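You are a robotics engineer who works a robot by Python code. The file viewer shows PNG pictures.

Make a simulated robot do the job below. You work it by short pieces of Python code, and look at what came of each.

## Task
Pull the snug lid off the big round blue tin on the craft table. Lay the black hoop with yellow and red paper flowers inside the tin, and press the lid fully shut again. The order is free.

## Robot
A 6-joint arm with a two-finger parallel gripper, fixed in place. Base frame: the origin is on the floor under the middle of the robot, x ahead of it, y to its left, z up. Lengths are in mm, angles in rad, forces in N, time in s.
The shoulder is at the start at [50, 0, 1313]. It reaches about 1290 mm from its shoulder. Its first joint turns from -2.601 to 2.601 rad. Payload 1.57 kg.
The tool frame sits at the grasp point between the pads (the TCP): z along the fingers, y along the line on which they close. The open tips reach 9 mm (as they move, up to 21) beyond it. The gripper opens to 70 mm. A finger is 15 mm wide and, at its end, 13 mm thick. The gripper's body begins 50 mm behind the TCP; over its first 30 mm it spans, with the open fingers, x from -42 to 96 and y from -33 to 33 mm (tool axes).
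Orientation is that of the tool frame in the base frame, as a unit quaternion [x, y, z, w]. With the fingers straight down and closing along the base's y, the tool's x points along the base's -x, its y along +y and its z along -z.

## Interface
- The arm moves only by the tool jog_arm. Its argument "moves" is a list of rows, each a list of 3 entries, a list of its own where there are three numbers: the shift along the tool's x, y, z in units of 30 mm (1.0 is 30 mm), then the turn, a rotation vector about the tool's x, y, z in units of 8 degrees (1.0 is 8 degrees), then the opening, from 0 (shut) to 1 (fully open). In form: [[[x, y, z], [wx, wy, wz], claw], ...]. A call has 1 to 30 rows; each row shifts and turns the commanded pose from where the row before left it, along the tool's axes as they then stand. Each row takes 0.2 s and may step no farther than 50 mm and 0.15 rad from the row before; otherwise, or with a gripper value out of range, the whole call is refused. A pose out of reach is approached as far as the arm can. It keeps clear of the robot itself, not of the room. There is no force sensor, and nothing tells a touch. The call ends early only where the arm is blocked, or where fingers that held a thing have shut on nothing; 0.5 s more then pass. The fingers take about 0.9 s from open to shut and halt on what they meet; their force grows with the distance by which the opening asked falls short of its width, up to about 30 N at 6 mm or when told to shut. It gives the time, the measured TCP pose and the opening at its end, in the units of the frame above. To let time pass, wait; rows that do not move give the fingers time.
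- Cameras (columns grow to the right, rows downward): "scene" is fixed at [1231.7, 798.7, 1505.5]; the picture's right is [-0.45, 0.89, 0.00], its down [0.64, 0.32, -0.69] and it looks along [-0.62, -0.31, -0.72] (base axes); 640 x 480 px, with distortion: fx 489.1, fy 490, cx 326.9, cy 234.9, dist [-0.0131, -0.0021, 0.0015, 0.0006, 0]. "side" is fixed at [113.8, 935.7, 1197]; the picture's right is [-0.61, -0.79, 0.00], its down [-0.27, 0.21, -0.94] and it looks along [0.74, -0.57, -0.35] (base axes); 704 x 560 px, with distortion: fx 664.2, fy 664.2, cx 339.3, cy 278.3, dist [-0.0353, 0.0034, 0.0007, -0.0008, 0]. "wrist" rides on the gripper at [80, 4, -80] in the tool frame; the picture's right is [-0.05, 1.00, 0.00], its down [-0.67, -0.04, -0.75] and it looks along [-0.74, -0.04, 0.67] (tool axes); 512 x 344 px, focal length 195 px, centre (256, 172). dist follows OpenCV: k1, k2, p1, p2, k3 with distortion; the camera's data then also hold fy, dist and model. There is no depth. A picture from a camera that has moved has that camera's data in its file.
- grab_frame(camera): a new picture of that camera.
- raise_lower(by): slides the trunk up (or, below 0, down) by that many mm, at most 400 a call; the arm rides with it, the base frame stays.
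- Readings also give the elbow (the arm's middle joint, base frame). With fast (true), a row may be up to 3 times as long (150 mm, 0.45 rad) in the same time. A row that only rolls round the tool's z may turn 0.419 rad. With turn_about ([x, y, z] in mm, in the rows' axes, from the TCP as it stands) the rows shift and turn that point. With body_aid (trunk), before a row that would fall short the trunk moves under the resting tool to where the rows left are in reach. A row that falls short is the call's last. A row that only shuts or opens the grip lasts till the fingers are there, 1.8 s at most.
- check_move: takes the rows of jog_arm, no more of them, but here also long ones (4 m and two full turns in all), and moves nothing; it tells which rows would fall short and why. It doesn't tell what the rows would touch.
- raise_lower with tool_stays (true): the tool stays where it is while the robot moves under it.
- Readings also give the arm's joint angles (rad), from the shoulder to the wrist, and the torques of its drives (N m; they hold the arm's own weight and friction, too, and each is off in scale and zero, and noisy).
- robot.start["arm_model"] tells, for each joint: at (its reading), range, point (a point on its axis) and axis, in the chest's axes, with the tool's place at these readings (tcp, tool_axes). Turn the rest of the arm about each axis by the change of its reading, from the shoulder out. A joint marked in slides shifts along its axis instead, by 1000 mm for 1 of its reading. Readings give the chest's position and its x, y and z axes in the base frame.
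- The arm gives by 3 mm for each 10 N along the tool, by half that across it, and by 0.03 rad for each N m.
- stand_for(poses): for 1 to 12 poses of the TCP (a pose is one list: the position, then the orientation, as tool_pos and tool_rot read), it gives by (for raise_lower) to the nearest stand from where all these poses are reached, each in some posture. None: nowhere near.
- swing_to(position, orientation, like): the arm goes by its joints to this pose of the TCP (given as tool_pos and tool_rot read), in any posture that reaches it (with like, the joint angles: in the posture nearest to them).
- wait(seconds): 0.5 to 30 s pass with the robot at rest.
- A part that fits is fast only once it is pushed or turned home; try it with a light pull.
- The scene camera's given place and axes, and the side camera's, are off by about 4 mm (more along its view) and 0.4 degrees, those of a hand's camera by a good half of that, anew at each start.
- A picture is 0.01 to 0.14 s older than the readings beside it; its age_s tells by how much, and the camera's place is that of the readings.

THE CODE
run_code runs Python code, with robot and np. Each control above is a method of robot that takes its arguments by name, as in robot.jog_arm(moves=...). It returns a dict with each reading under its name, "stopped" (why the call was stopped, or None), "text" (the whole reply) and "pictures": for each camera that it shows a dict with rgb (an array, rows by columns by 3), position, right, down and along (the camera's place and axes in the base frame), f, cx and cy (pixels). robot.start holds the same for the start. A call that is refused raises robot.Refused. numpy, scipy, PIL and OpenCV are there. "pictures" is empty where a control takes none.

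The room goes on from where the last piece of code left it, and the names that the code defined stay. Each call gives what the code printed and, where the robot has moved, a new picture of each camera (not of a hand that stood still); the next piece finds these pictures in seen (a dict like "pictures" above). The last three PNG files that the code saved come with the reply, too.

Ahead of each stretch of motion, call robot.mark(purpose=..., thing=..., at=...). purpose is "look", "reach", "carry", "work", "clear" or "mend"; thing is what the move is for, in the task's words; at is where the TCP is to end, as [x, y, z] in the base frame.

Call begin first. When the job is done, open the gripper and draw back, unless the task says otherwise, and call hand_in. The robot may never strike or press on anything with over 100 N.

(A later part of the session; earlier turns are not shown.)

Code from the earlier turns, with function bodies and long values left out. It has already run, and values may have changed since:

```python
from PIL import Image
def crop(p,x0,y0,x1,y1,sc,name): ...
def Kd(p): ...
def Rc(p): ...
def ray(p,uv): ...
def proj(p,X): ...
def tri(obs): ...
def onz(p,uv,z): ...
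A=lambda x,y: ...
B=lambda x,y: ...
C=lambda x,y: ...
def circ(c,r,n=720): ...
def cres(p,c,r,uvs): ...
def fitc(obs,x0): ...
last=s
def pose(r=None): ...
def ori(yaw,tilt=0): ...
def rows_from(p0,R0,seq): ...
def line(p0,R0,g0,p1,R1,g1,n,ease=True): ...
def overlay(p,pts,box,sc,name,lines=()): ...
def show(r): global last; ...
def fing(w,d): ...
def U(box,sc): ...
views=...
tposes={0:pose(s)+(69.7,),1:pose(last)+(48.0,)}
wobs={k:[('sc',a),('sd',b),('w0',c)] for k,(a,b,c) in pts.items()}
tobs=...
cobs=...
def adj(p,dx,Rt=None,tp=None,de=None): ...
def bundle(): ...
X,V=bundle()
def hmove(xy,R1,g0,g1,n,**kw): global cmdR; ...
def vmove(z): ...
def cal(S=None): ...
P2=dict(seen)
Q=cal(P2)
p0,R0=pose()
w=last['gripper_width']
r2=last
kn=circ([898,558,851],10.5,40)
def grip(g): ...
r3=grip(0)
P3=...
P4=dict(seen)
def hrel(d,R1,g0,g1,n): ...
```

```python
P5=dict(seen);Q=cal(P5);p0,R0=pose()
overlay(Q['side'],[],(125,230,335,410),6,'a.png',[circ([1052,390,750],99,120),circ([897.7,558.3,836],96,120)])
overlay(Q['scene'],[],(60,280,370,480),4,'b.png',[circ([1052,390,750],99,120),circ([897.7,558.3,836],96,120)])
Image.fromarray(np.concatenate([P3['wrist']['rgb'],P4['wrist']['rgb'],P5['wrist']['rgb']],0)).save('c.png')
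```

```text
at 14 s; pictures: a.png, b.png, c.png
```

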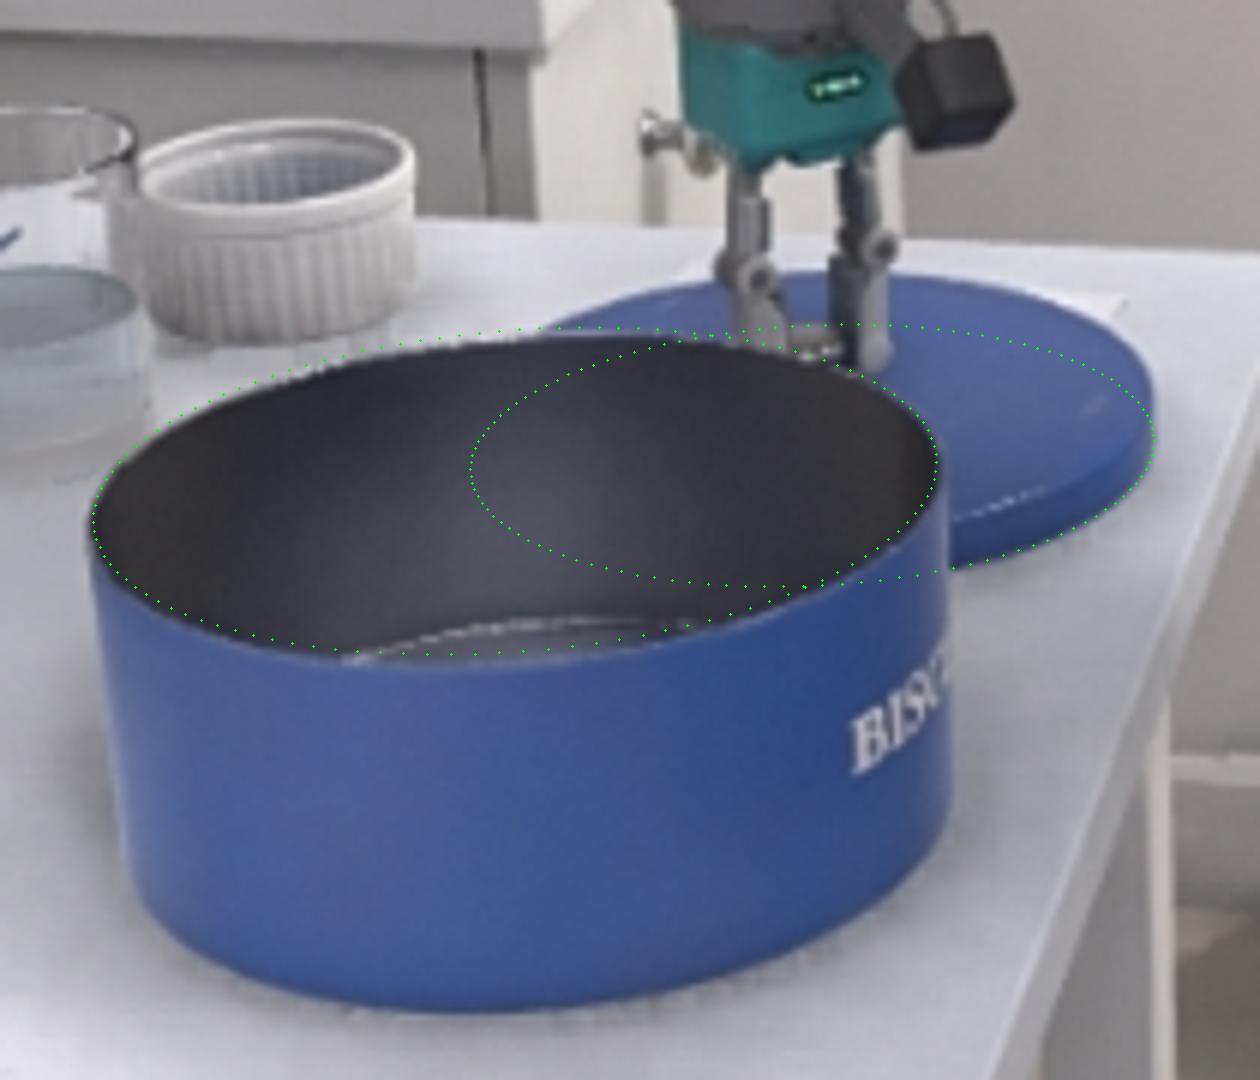

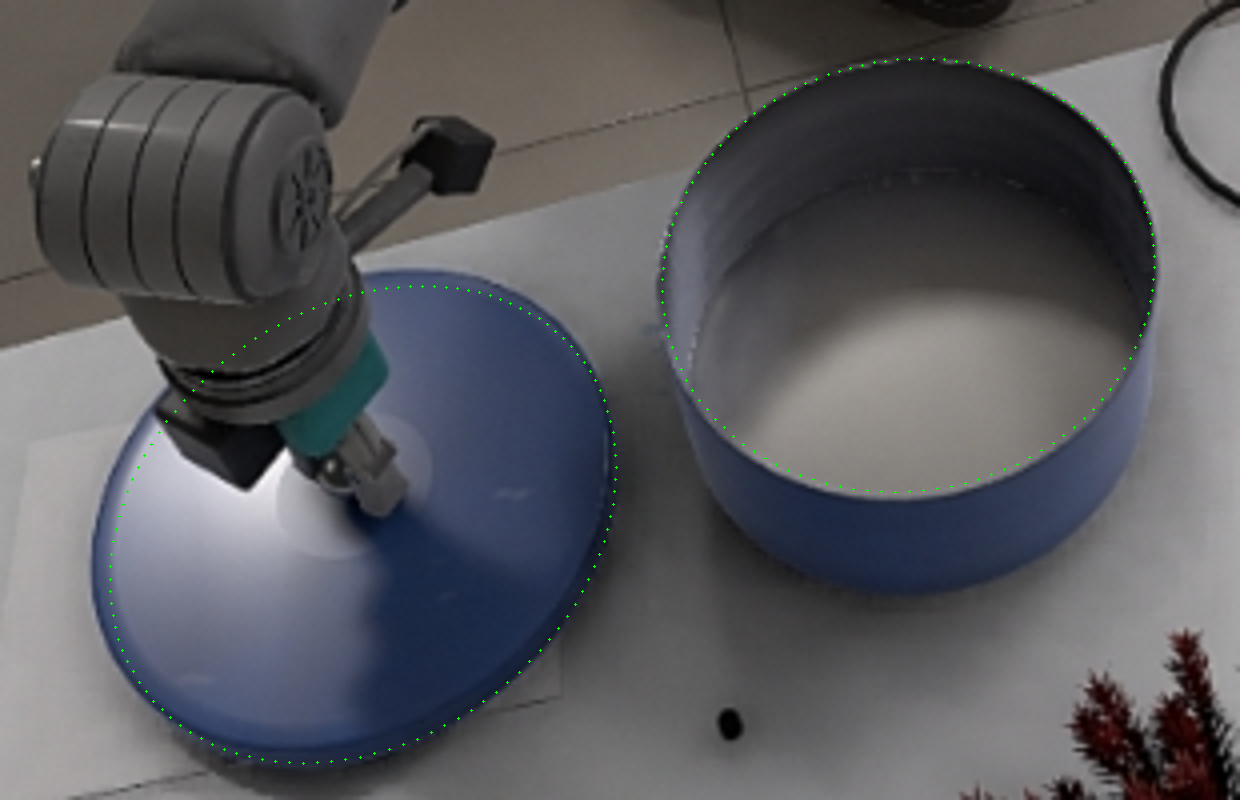

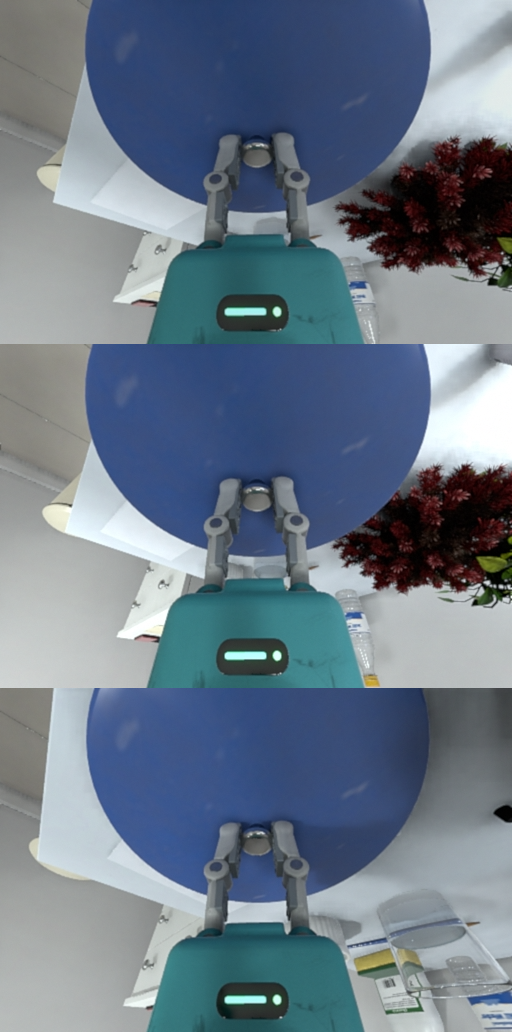

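```python
robot.mark(purpose='clear',thing='lid of the blue tin',at=[1052,390,873])
r6=grip(0.55)
P6={k:robot.grab_frame(camera=k)['pictures'][k] for k in ['scene','side','wrist']} if len(r6['pictures'])<3 else r6['pictures']
r7=show(robot.raise_lower(by=80))
hc=np.array([698.8,651.8]);ang=35
g=hc+64.7*np.array([np.cos(np.radians(ang)),np.sin(np.radians(ang))])
robot.mark(purpose='reach',thing='black hoop with paper flowers',at=[g[0],g[1],771])
last['tool_pos']=[1051.3,391.3,last['tool_pos'][2]]
r8=hmove(g,ori(ang-90),.55,.38,14)
```

```text
{'stopped': None, 'time_s': 14.9, 'tool_pos': [1051.8, 392.1, 791.4], 'tool_rot': [0.0, 1.0, -0.002, -0.001], 'gripper_width': 38.1, 'joint angles': [-0.374, 0.0, 0.298, 0.298, -0.002, -1.573, 0.374], 'joint torques': [0.3, -0.02, 0.14, -0.28, 0.0, -0.05, 0.01], 'chest position': [0.3, 0.0, 978.0]}
{'stopped': None, 'time_s': 16.4, 'tool_pos': [1050.6, 392.0, 871.0], 'tool_rot': [0.0, 1.0, -0.002, -0.001], 'gripper_width': 38.1, 'joint angles': [-0.374, 0.0, 0.298, 0.297, -0.002, -1.573, 0.372], 'joint torques': [-0.12, -0.02, -0.06, -0.09, -0.01, -0.05, 0.01], 'chest position': [0.3, 1.0, 1058.3]}
{'stopped': None, 'time_s': 19.7, 'tool_pos': [750.1, 689.9, 871.6], 'tool_rot': [0.463, 0.887, -0.001, 0.001], 'gripper_width': 26.1, 'joint angles': [-0.778, 0.0, 0.251, 0.251, -0.002, -1.571, 1.74], 'joint torques': [0.21, -0.01, 0.22, 0.24, 0.12, -0.05, -0.05], 'chest position': [0.1, 0.9, 1058.5]}
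at 20 s; pictures: scene, wrist, side
```

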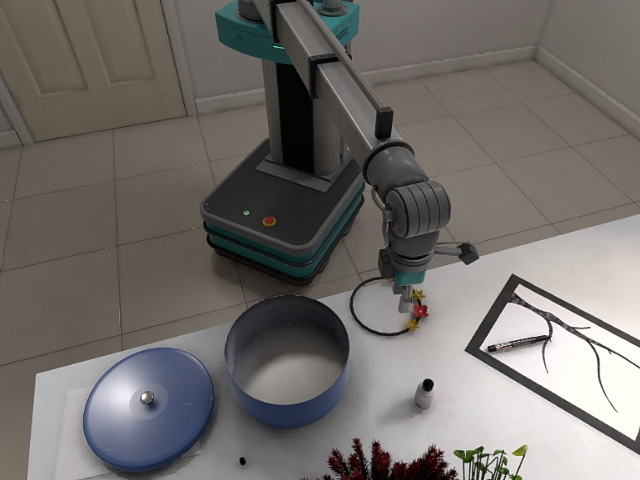

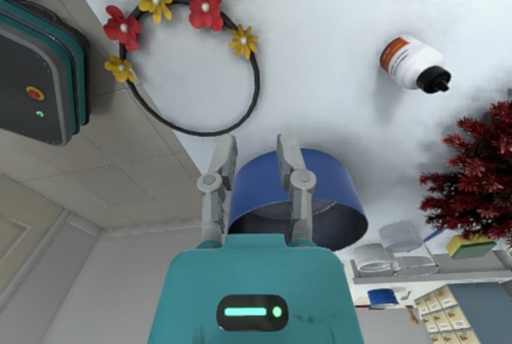

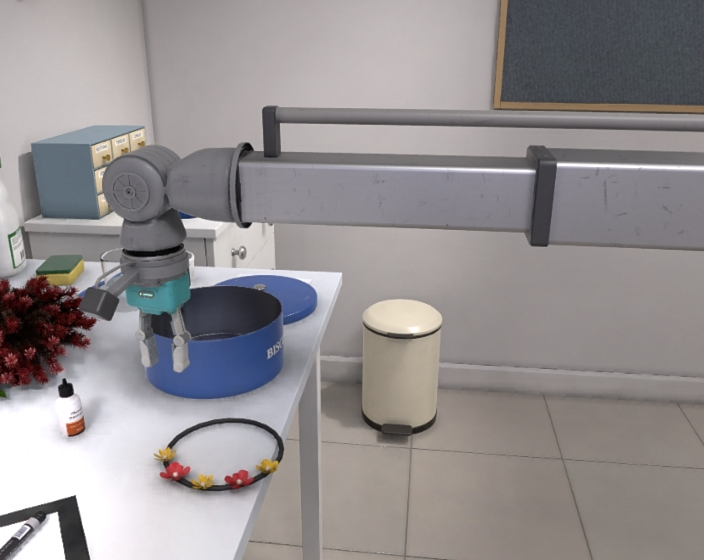

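```python
P8=dict(seen);Q=cal(P8);p0,R0=pose()
hcirc=circ(X['c','hoop'][:3],X['c','hoop'][3],100)
overlay(Q['wrist'],[X['w',k] for k in ['y1','r1','y2','r2','y3']]+list(p0-[0,0,100]+R0.apply(fing(26,20))),(90,0,330,200),6,'a.png',[hcirc])
overlay(Q['side'],p0+R0.apply(fing(26,20)),(70,240,210,385),8,'b.png')
overlay(Q['scene'],p0+R0.apply(fing(26,20)),(345,225,485,345),8,'c.png')
```

```text
at 20 s; pictures: a.png, b.png, c.png
```

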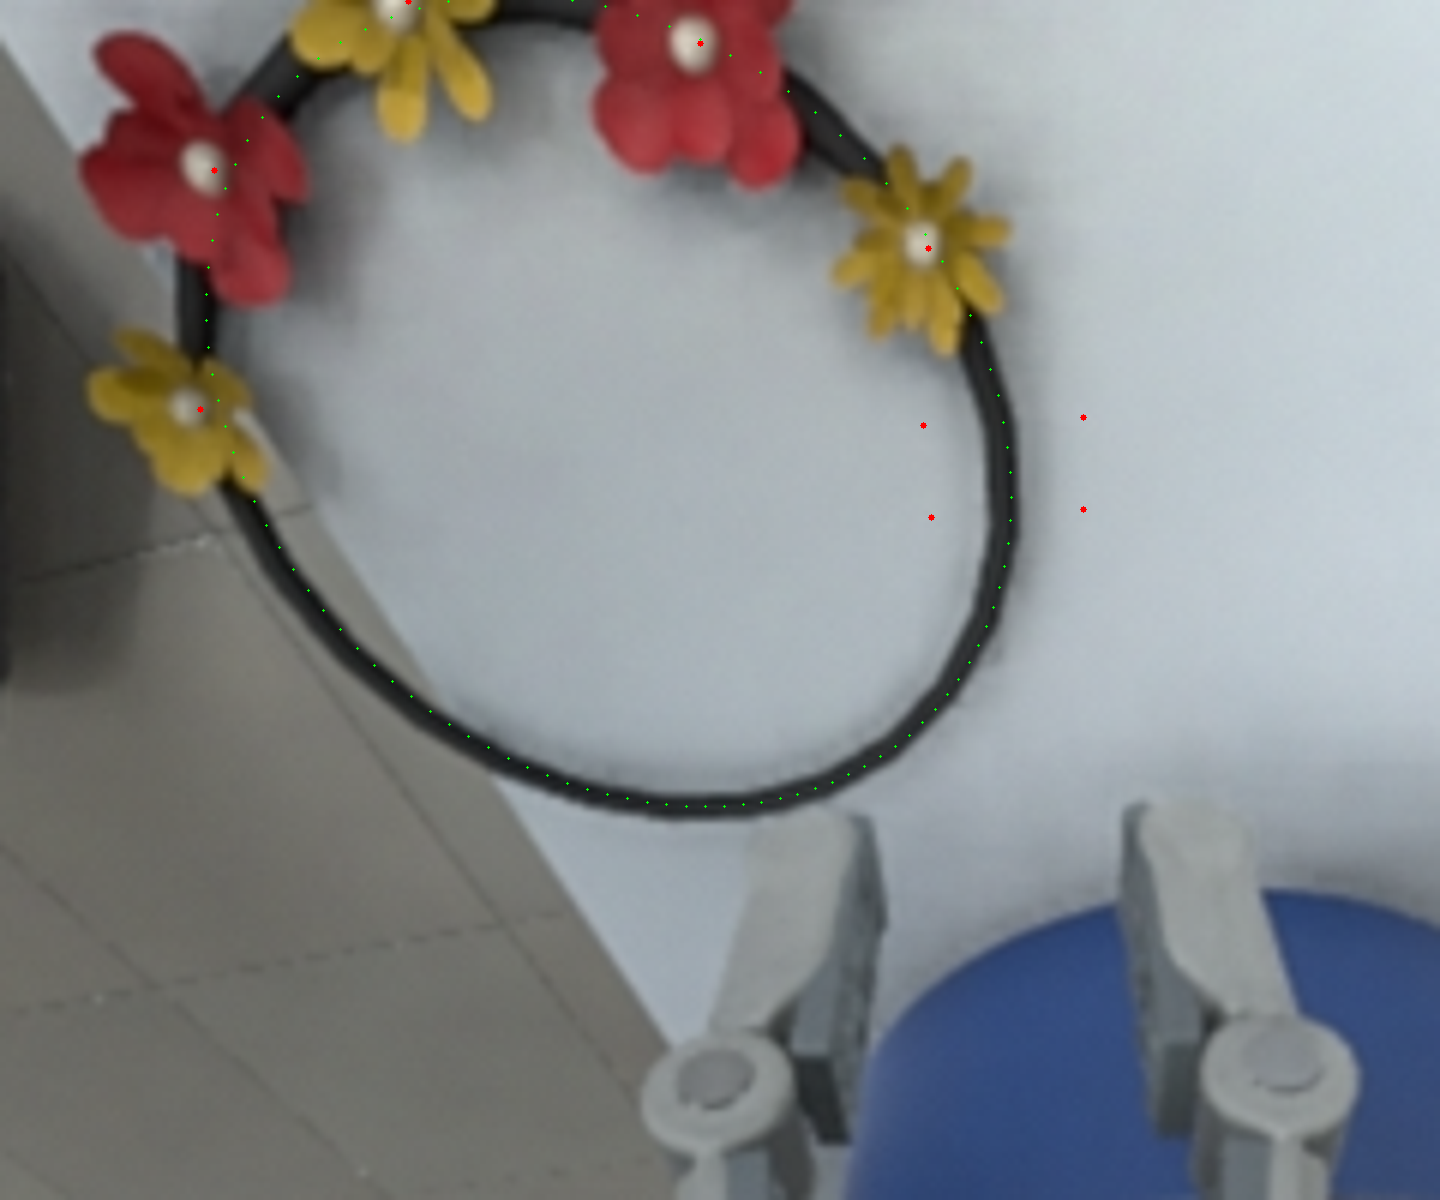

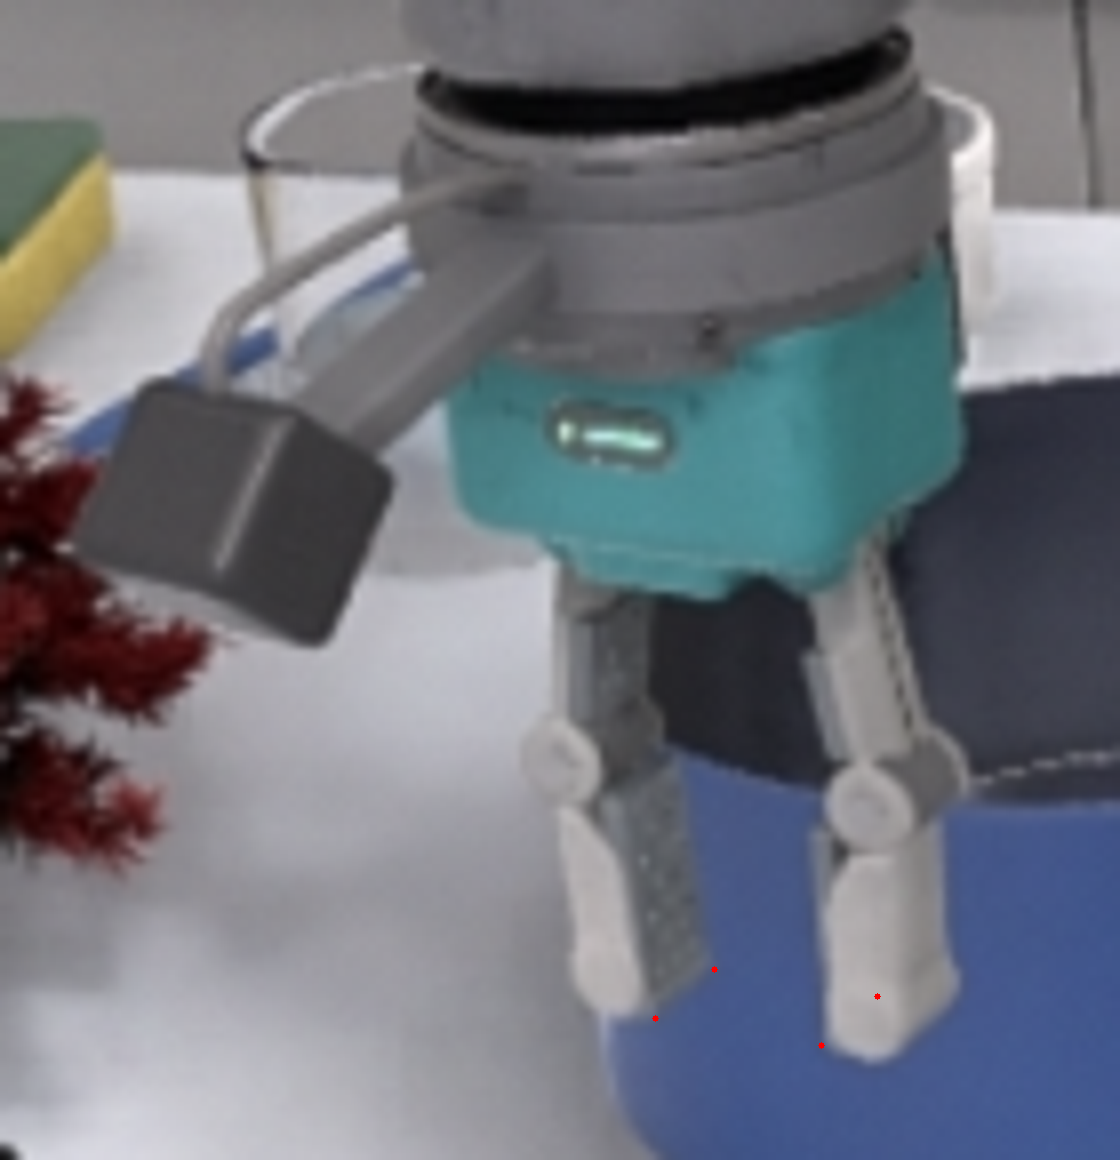

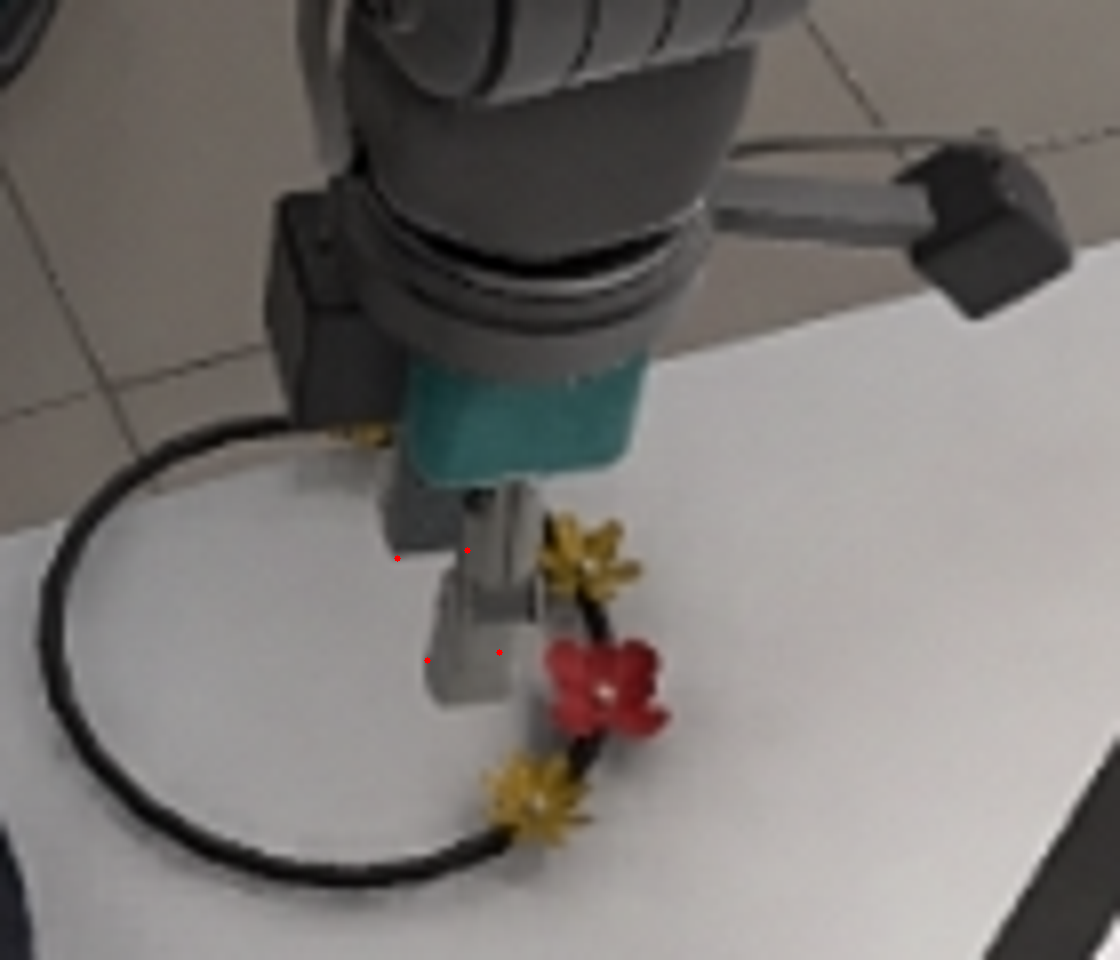

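```python
W8=U((90,0),6);D8=U((70,240),8);S8=U((345,225),8);W2=U((176,100),7);D2=U((165,240),10)
views['w8']=('wrist',P8['wrist'],8);tposes[8]=pose(r8)+(26.1,)
views['w2']=('wrist',P2['wrist'],2);tposes[2]=pose(r2)+(40.8,)
for k,uv in dict(y1=(188,409),r1=(204,167),y2=(397,6),r2=(693,43),y3=(922,243)).items(): wobs[k].append(('w8',W8(*uv)))
wobs['knob'].append(('w2',W2(570,410)));wobs['s3'].append(('w2',W2(590,753)));wobs['s4'].append(('w2',W2(1158,407)))
tobs+=[(8,'w8','k',1,-1,W8(715,1079)),(8,'w8','k',1,1,W8(1283,1062)),(8,'sd','k',1,1,D8(558,765)),(8,'sd','k',1,-1,D8(867,806)),
(8,'w8','p',1,-1,W8(869,818)),(8,'w8','p',-1,-1,W8(889,918)),(8,'w8','p',1,1,W8(1124,806)),(8,'sd','p',-1,1,D8(708,965)),(8,'sc','p',-1,-1,S8(396,555)),
(2,'w2','k',1,-1,W2(124,583)),(2,'w2','k',1,1,W2(1003,556)),(2,'sd','k',1,1,D2(265,467)),(2,'sd','k',1,-1,D2(684,367))]
cobs['hoop'].append(('w8',[W8(*u) for u in [(196,310),(255,525),(320,615),(400,695),(500,760),(600,795),(700,807),(800,793),(900,745),(970,660),(1003,550),(1002,450),(985,370),(830,125),(530,0),(265,90)]]))
X,V=bundle()
for k,uvs in dict(y1=[(90,385),(125,330),(190,493)],r1=[(105,40),(82,170),(130,238)],y3=[(1008,228),(965,160),(1000,308),(945,352)]).items():
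    print(k,[np.linalg.norm(onz(V['w8'],W8(*u),761)[:2]-X['w',k][:2]).round(1) for u in uvs])
print('tube',np.linalg.norm(onz(V['w8'],W8(988,480),752)-onz(V['w8'],W8(1021,480),752)))
cb=tri([(V['sd'],D8(322,643)),(V['sc'],S8(950,262))]);print(R0.inv().apply(cb[0]-p0),cb[1])
cb=tri([(V['sd'],D8(75,545)),(V['sc'],S8(1073,262))]);print(R0.inv().apply(cb[0]-p0),cb[1])
```

```text
rms 0.8714717445153196 8.64941705213956
scene [-2.313 -0.402 -1.663  0.002 -0.001  0.003] [1.8 2.  1.7 0.  0.  0. ]
side [-0.024 -0.543  0.406  0.002 -0.001  0.   ] [1.2 1.3 1.4 0.  0.  0. ]
wrist [ 0.16  -2.552 -2.492  0.002  0.002  0.004] [0.2 0.5 0.6 0.  0.  0. ]
('e', 0) [ 0.49   0.261  0.551 -0.002 -0.001  0.001] [0.6 0.5 0.6 0.  0.  0. ]
('d', 0) [ 8.9 71.1] [0.6 0.3]
('e', 1) [-0.262  0.152  0.033 -0.001  0.     0.   ] [0.4 0.4 0.4 0.  0.  0. ]
('d', 1) [15.8 48.8] [0.6 0.3]
('e', 8) [ 0.188 -0.087 -0.327  0.001 -0.001 -0.   ] [0.5 0.4 0.4 0.  0.  0. ]
('d', 8) [19.  26.5] [0.6 0.3]
('e', 2) [-0.465 -0.24  -0.268  0.    -0.    -0.   ] [0.5 0.4 0.4 0.  0.  0. ]
('d', 2) [17.2 41.6] [0.6 0.5]
g [ 7.2  8.5 10.6 36.9] [0.1 0.3 0.2 0.3]
('w', 'knob') [898.3 558.1 852.8] [0.6 0.4 0.9]
('w', 'y1') [636.  632.4 757.3] [0.6 0.6 0.9]
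('w', 'r1') [635.  668.3 757.3] [0.6 0.6 0.9]
('w', 'y2') [654.1 700.1 756.9] [0.6 0.6 0.9]
('w', 'r2') [687.1 716.3 757.1] [0.6 0.5 0.9]
('w', 'y3') [722.7 712.4 757.1] [0.6 0.5 0.9]
('w', 'corner') [1096.6  175.7  748.7] [1.3 1.5 1.5]
('w', 'pap1') [1094.6  248.9  751.8] [1.2 1.3 1.4]
('w', 'pap2') [963.1 413.7 751.3] [1.  1.1 1.8]
('w', 'pap4') [1217.3  337.   747.9] [6.  3.1 3.2]
('w', 's1') [872.3 615.6 837.8] [0.6 0.5 0.9]
('w', 's2') [839.5 499.6 837.2] [0.7 0.6 1.1]
('w', 's3') [983.6 556.9 837. ] [0.8 0.5 0.9]
('w', 's4') [916.2 619.4 837.6] [0.6 0.5 0.9]
('w', 'fr1') [513.1 848.7 752. ] [0.9 1.  1.4]
('w', 'fr2') [723.7 811.4 751.2] [0.8 0.7 1. ]
('c', 'lid') [897.5 558.7 835.5  98.9] [0.7 0.5 1.  0.4]
('c', 'hoop') [698.4 652.1 752.4  64.7] [0.5 0.5 0.8 0.2]
('c', 'bot') [897.3 559.1 750.1  96.1] [0.8 0.7 1.2 0.7]
y1 [np.float64(11.8), np.float64(12.3), np.float64(12.1)]
r1 [np.float64(14.4), np.float64(14.5), np.float64(14.3)]
y3 [np.float64(12.6), np.float64(12.4), np.float64(13.1), np.float64(13.0)]
tube 5.527262207286892
[ 87.89082999  -2.2124923  -72.29737241] [array([-1.3,  0.5]), array([-0.7, -0.5])]
[103.09856156  16.08941631 -89.26857661] [array([ 0.4, -0.1]), array([0.2, 0.1])]
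at 20 s; pictures: none, as the robot has not moved
```

```python
r9=show(robot.raise_lower(by=-100.5))
P9={k:robot.grab_frame(camera=k)['pictures'][k] for k in ['scene','side','wrist']};Q=cal(P9);p0,R0=pose()
hcirc=circ(X['c','hoop'][:3],X['c','hoop'][3],100)
overlay(Q['wrist'],p0+R0.apply(fing(26,19)),(176,70,346,210),7,'a.png',[hcirc])
overlay(Q['side'],p0+R0.apply(fing(26,19)),(135,385,235,485),10,'b.png')
overlay(Q['scene'],p0+R0.apply(fing(26,19)),(360,290,440,360),10,'c.png')
```

```text
{'stopped': None, 'time_s': 21.2, 'tool_pos': [750.8, 689.6, 770.4], 'tool_rot': [0.462, 0.887, 0.0, 0.0], 'gripper_width': 26.1, 'joint angles': [-0.777, 0.0, 0.251, 0.251, 0.0, -1.571, 1.737], 'joint torques': [0.14, 0.01, 0.54, 0.41, 0.03, 0.03, 0.01], 'chest position': [-0.9, -0.5, 955.4]}
at 21 s; pictures: scene, wrist, side, a.png, b.png, c.png
```

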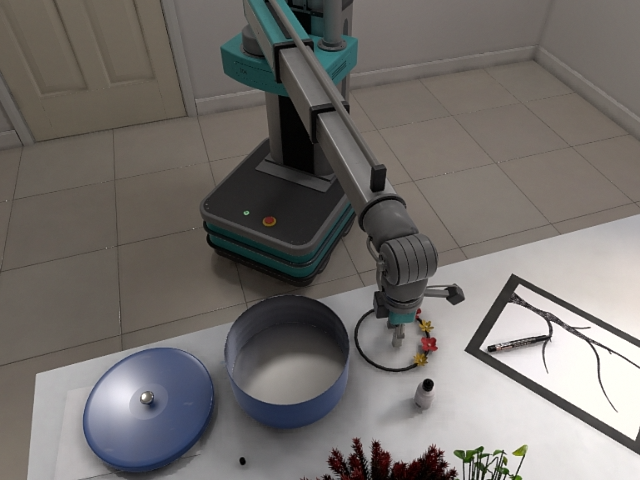

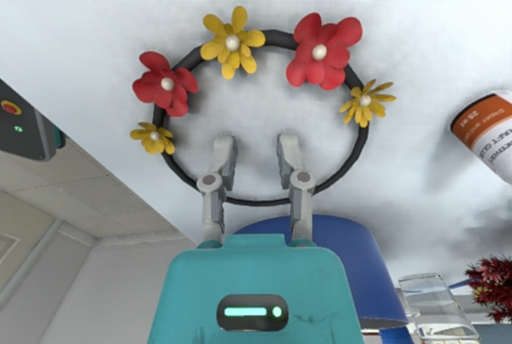

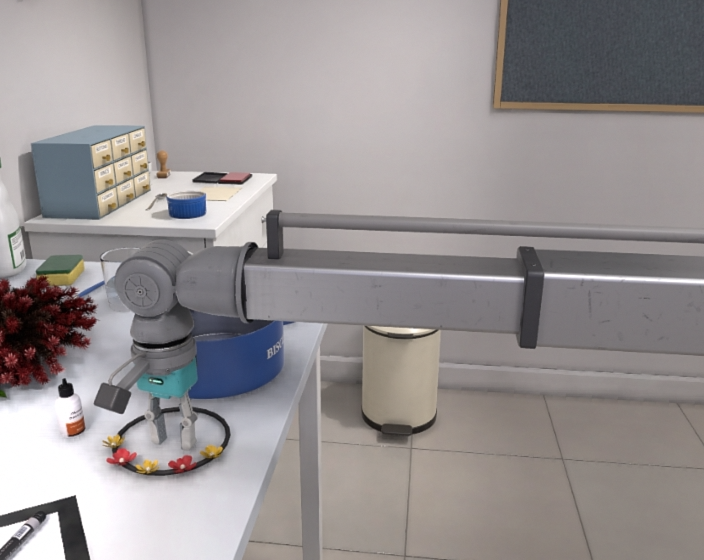

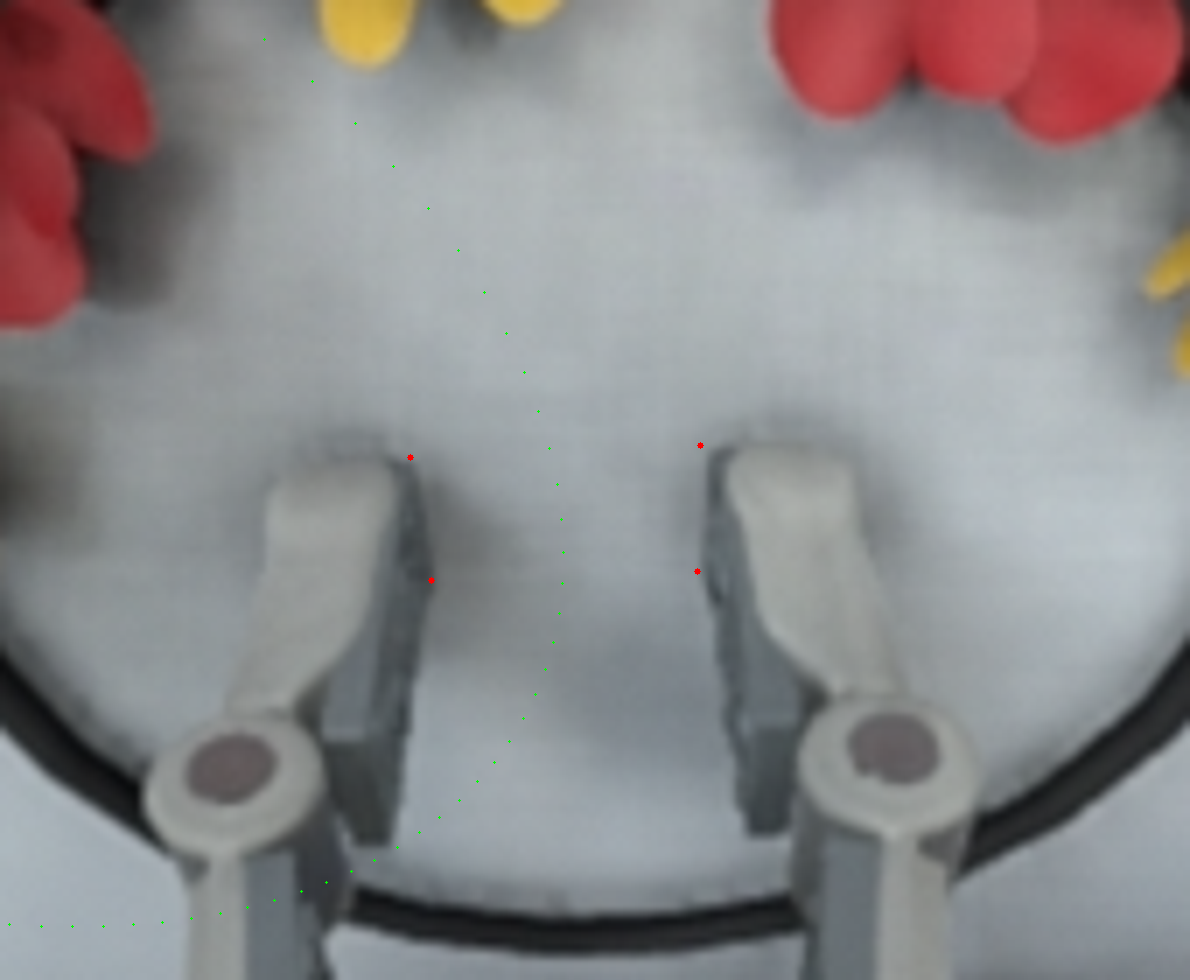

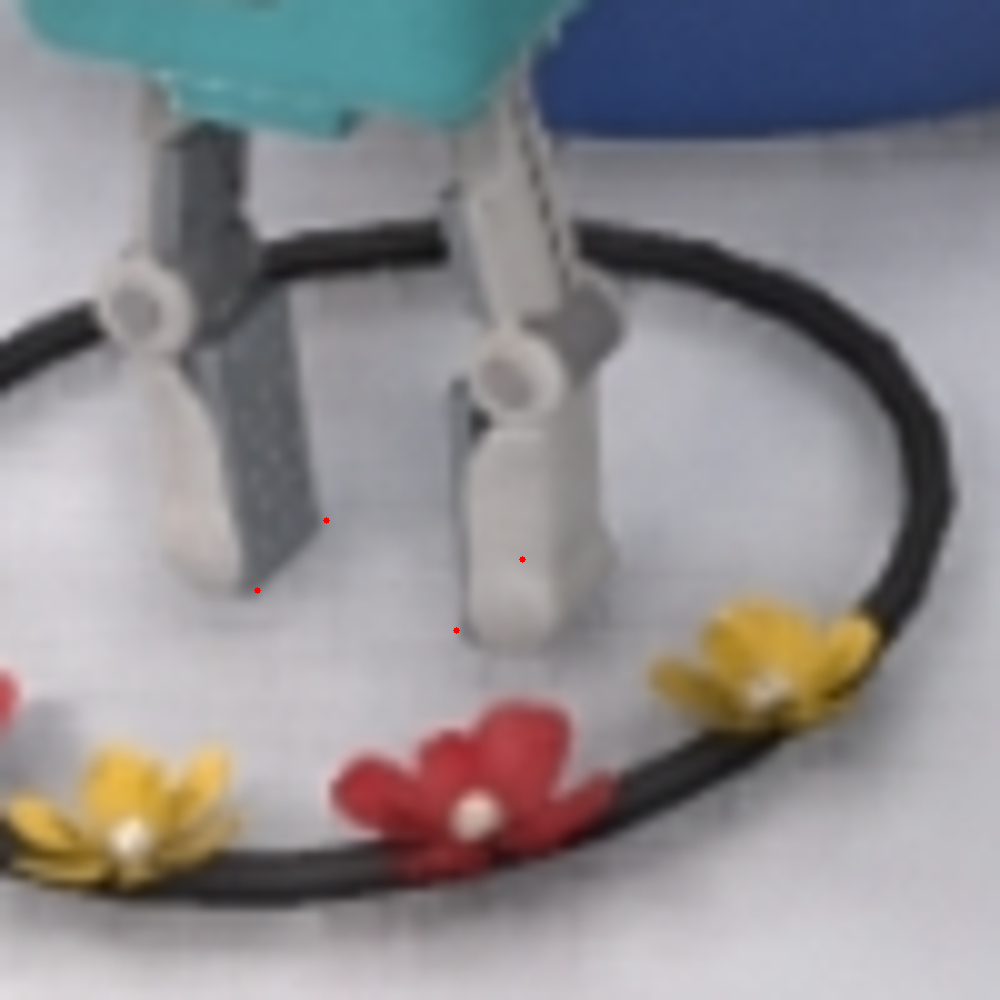

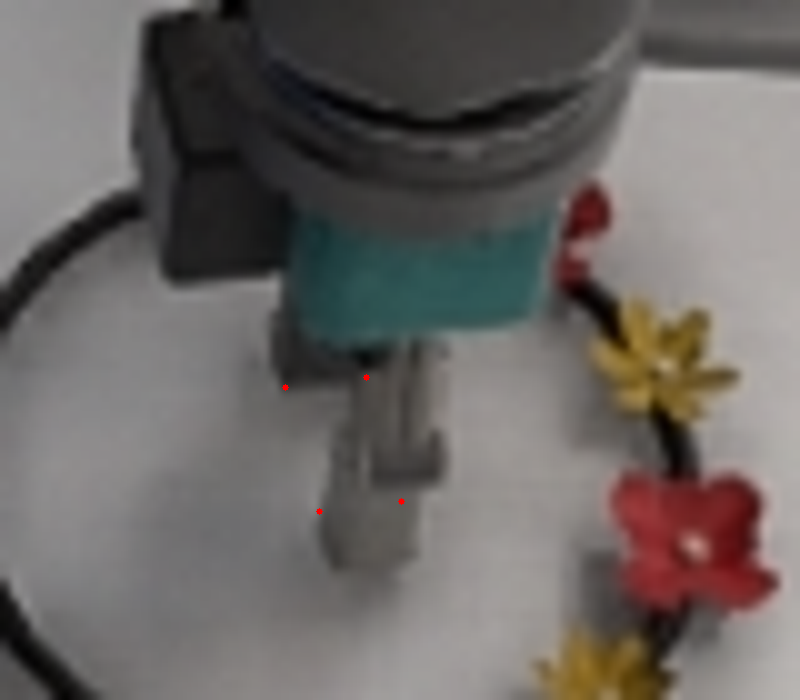

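```python
P9b={k:robot.grab_frame(camera=k)['pictures'][k] for k in ['scene','side','wrist']};Q=cal(P9b)
print({k:np.percentile(np.abs(P9b[k]['rgb'].astype(int)-P9[k]['rgb']),[50,99.9]) for k in Q})
overlay(Q['wrist'],[],(110,0,410,220),4,'a.png',[circ([754.5,692,752.4],64.7,100)])
overlay(Q['side'],[],(90,390,240,490),8,'b.png',[circ([754.5,692,752.4],64.7,100)])
overlay(Q['scene'],[],(345,295,450,385),10,'c.png',[circ([754.5,692,752.4],64.7,100)])
```

```text
{'scene': array([1., 3.]), 'side': array([1., 3.]), 'wrist': array([18., 29.])}
at 21 s; pictures: a.png, b.png, c.png
```

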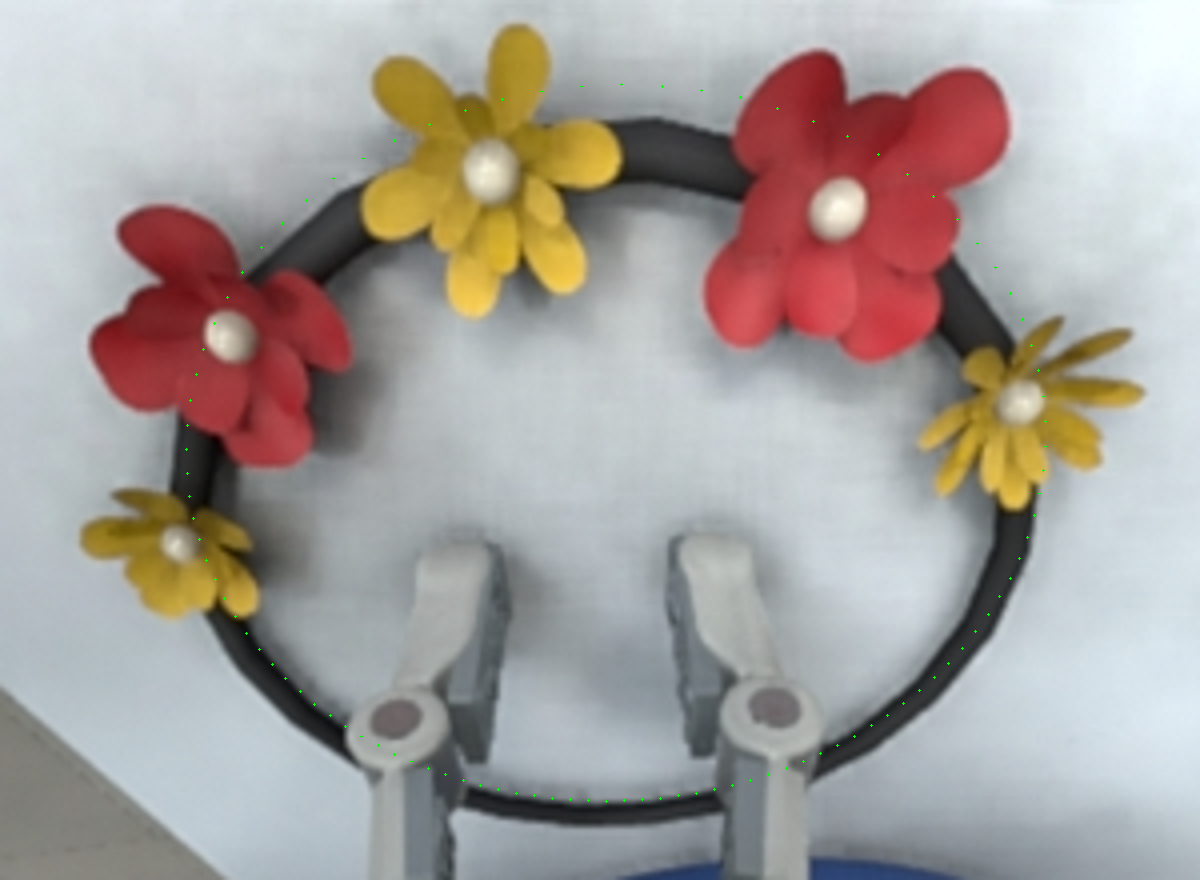

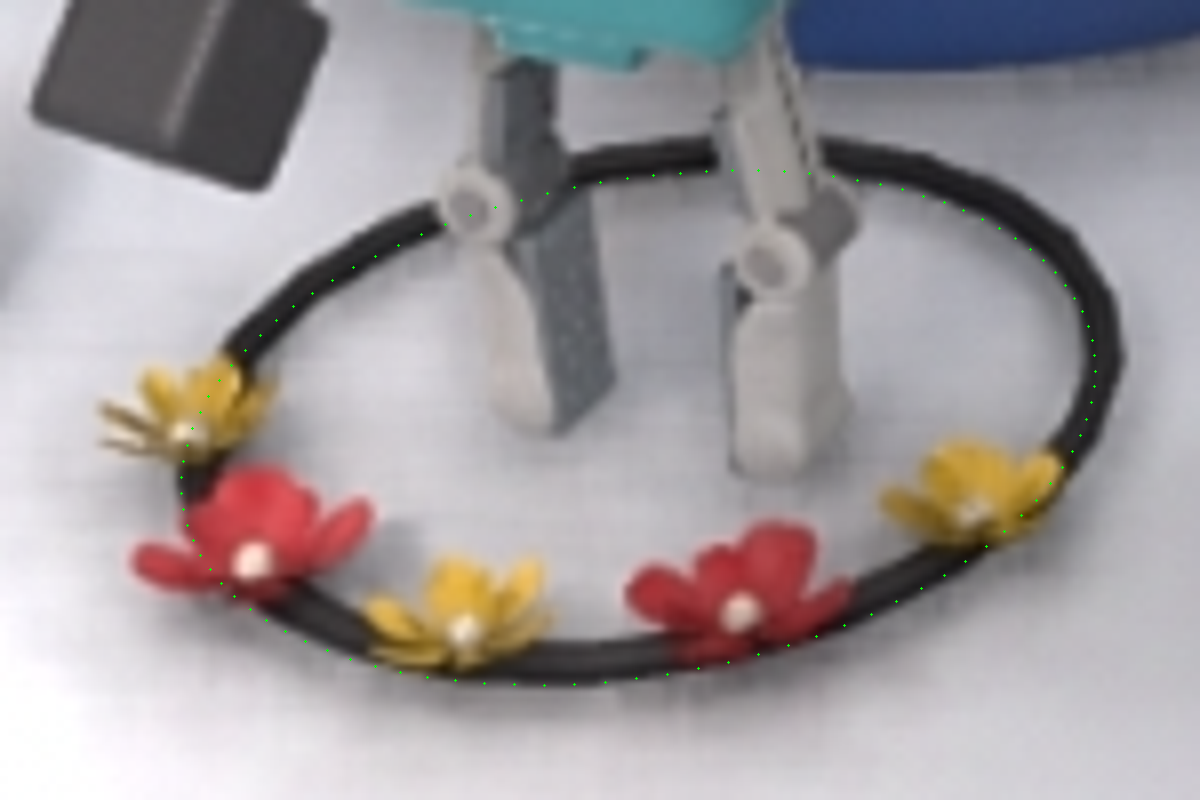

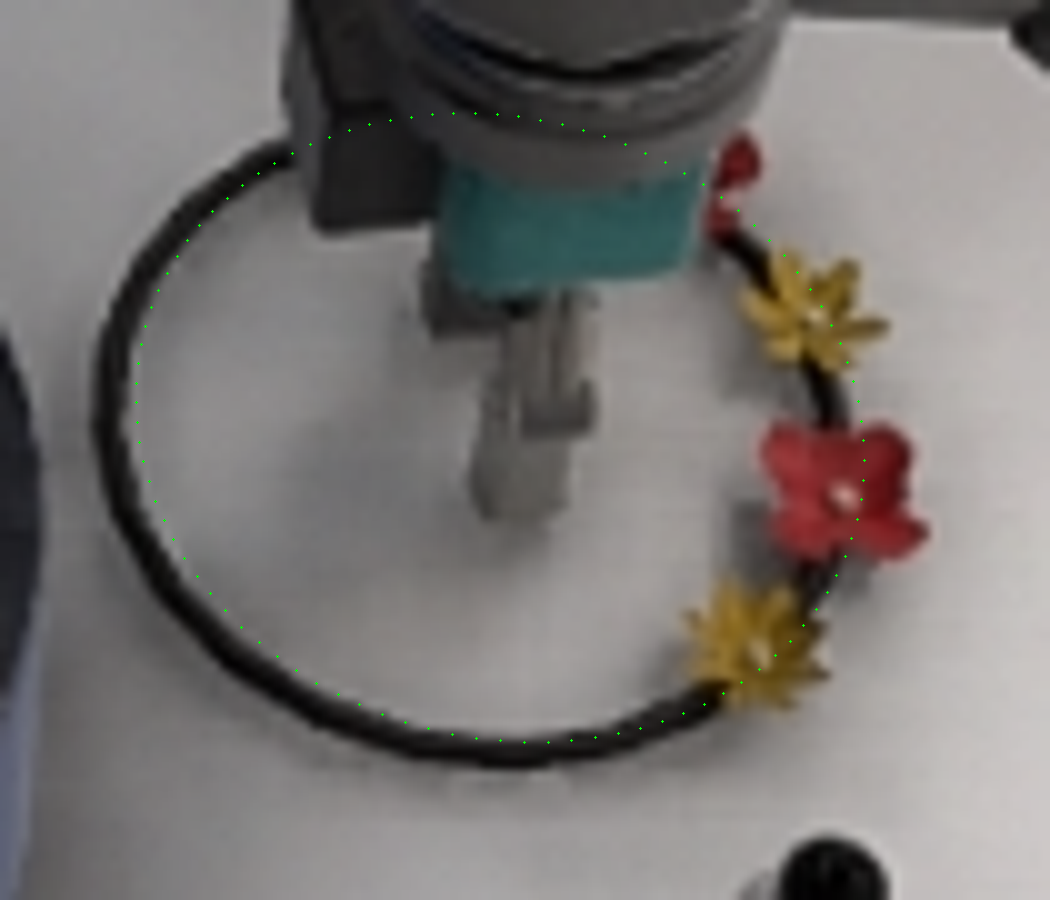

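```python
W9=U((110,0),4);D9=U((90,390),8);S9=U((345,295),10)
o=[(Q['wrist'],[W9(*u) for u in [(660,152),(320,235),(196,460),(245,655),(310,722),(500,803),(600,813),(700,803),(880,728),(960,650),(1010,550),(975,305)]]),
(Q['side'],[D9(*u) for u in [(260,325),(350,255),(620,162),(700,154),(900,166),(1000,207),(1070,265),(1105,350),(1080,430),(900,585),(600,662),(330,625)]]),
(Q['scene'],[S9(*u) for u in [(260,165),(170,240),(120,340),(112,430),(140,540),(210,635),(320,710),(420,743),(520,754),(620,738),(700,702),(825,400)]])]
h2,e=fitc(o,[757,687,752,64.7]);print(h2,e)
fl={}
for k,(a,b) in dict(y1=((180,543),(972,514)),r1=((231,336),(741,612)),y2=((491,172),(464,632)),r2=((838,209),(253,562)),y3=((1020,402),(188,433))).items():
    Y,e=tri([(Q['wrist'],W9(*a)),(Q['side'],D9(*b))]);fl[k]=Y
    print(k,Y.round(1),e,np.degrees(np.arctan2(*(Y-h2[:3])[1::-1])).round(1))
# tin still in place?
overlay(Q['scene'],[],(60,280,370,480),4,'b.png',[circ([1051.5,391.5,750],99,120),circ([897.7,558.7,834],96.5,120)])
```

```text
[756.7 687.6 752.7  64.7] 0.96
y1 [694.4 669.4 758.8] [array([ 0.2, -1. ]), array([ 0.3, -0.5])] -163.7
r1 [693.5 704.3 758.5] [array([ 0.5, -1.7]), array([ 0.5, -0.6])] 165.2
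y2 [712.  735.5 758.2] [array([ 1.5, -2.5]), array([ 0.9, -0.5])] 133.0
r2 [745.  752.  757.3] [array([ 3. , -2.4]), array([ 1.3, -0.2])] 100.3
y3 [781.  748.3 756.8] [array([ 2.7, -1.2]), array([ 1.1, -0. ])] 68.2
at 21 s; pictures: b.png
```

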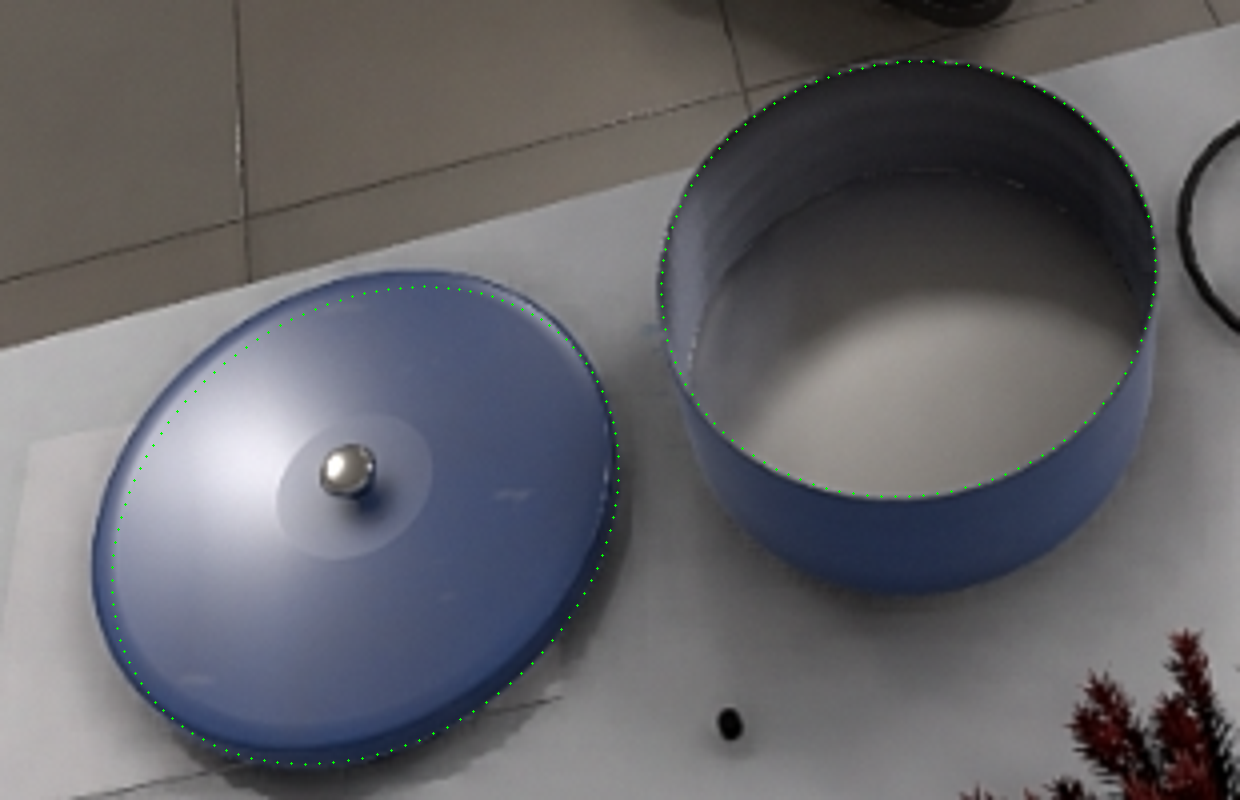

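```python
hc=np.array([756.8,687.8]);ang=229
g=hc+64.7*np.array([np.cos(np.radians(ang)),np.sin(np.radians(ang))])
robot.mark(purpose='mend',thing='black hoop with paper flowers',at=[g[0],g[1],771])
show(robot.raise_lower(by=18))
last['tool_pos']=[750.6,689.7,last['tool_pos'][2]]
r10=hmove(g,ori(ang-270),.38,.38,5)
P10=r10['pictures'] if len(r10['pictures'])==3 else {k:robot.grab_frame(camera=k)['pictures'][k] for k in ['scene','side','wrist']}
Q=cal(P10);p0,R0=pose()
overlay(Q['wrist'],p0-[0,0,17.5]+R0.apply(fing(26,19)),(176,40,376,210),6,'a.png',[circ([*hc,752.4],64.7,100)])
```

```text
{'stopped': None, 'time_s': 22.1, 'tool_pos': [750.8, 690.6, 789.4], 'tool_rot': [0.462, 0.887, 0.0, 0.001], 'gripper_width': 26.1, 'joint angles': [-0.777, 0.0, 0.251, 0.251, -0.002, -1.571, 1.737], 'joint torques': [-0.02, 0.0, -0.01, -0.12, 0.01, -0.01, 0.01], 'chest position': [-0.4, 1.0, 974.8]}
{'stopped': None, 'time_s': 23.6, 'tool_pos': [714.2, 638.7, 789.3], 'tool_rot': [0.35, 0.937, 0.0, 0.0], 'gripper_width': 26.1, 'joint angles': [-0.766, 0.0, 0.222, 0.222, 0.0, -1.569, 1.482], 'joint torques': [-0.44, -0.02, 0.23, 0.37, -0.01, -0.08, 0.06], 'chest position': [-0.5, 1.0, 974.8]}
at 24 s; pictures: scene, wrist, side, a.png
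```

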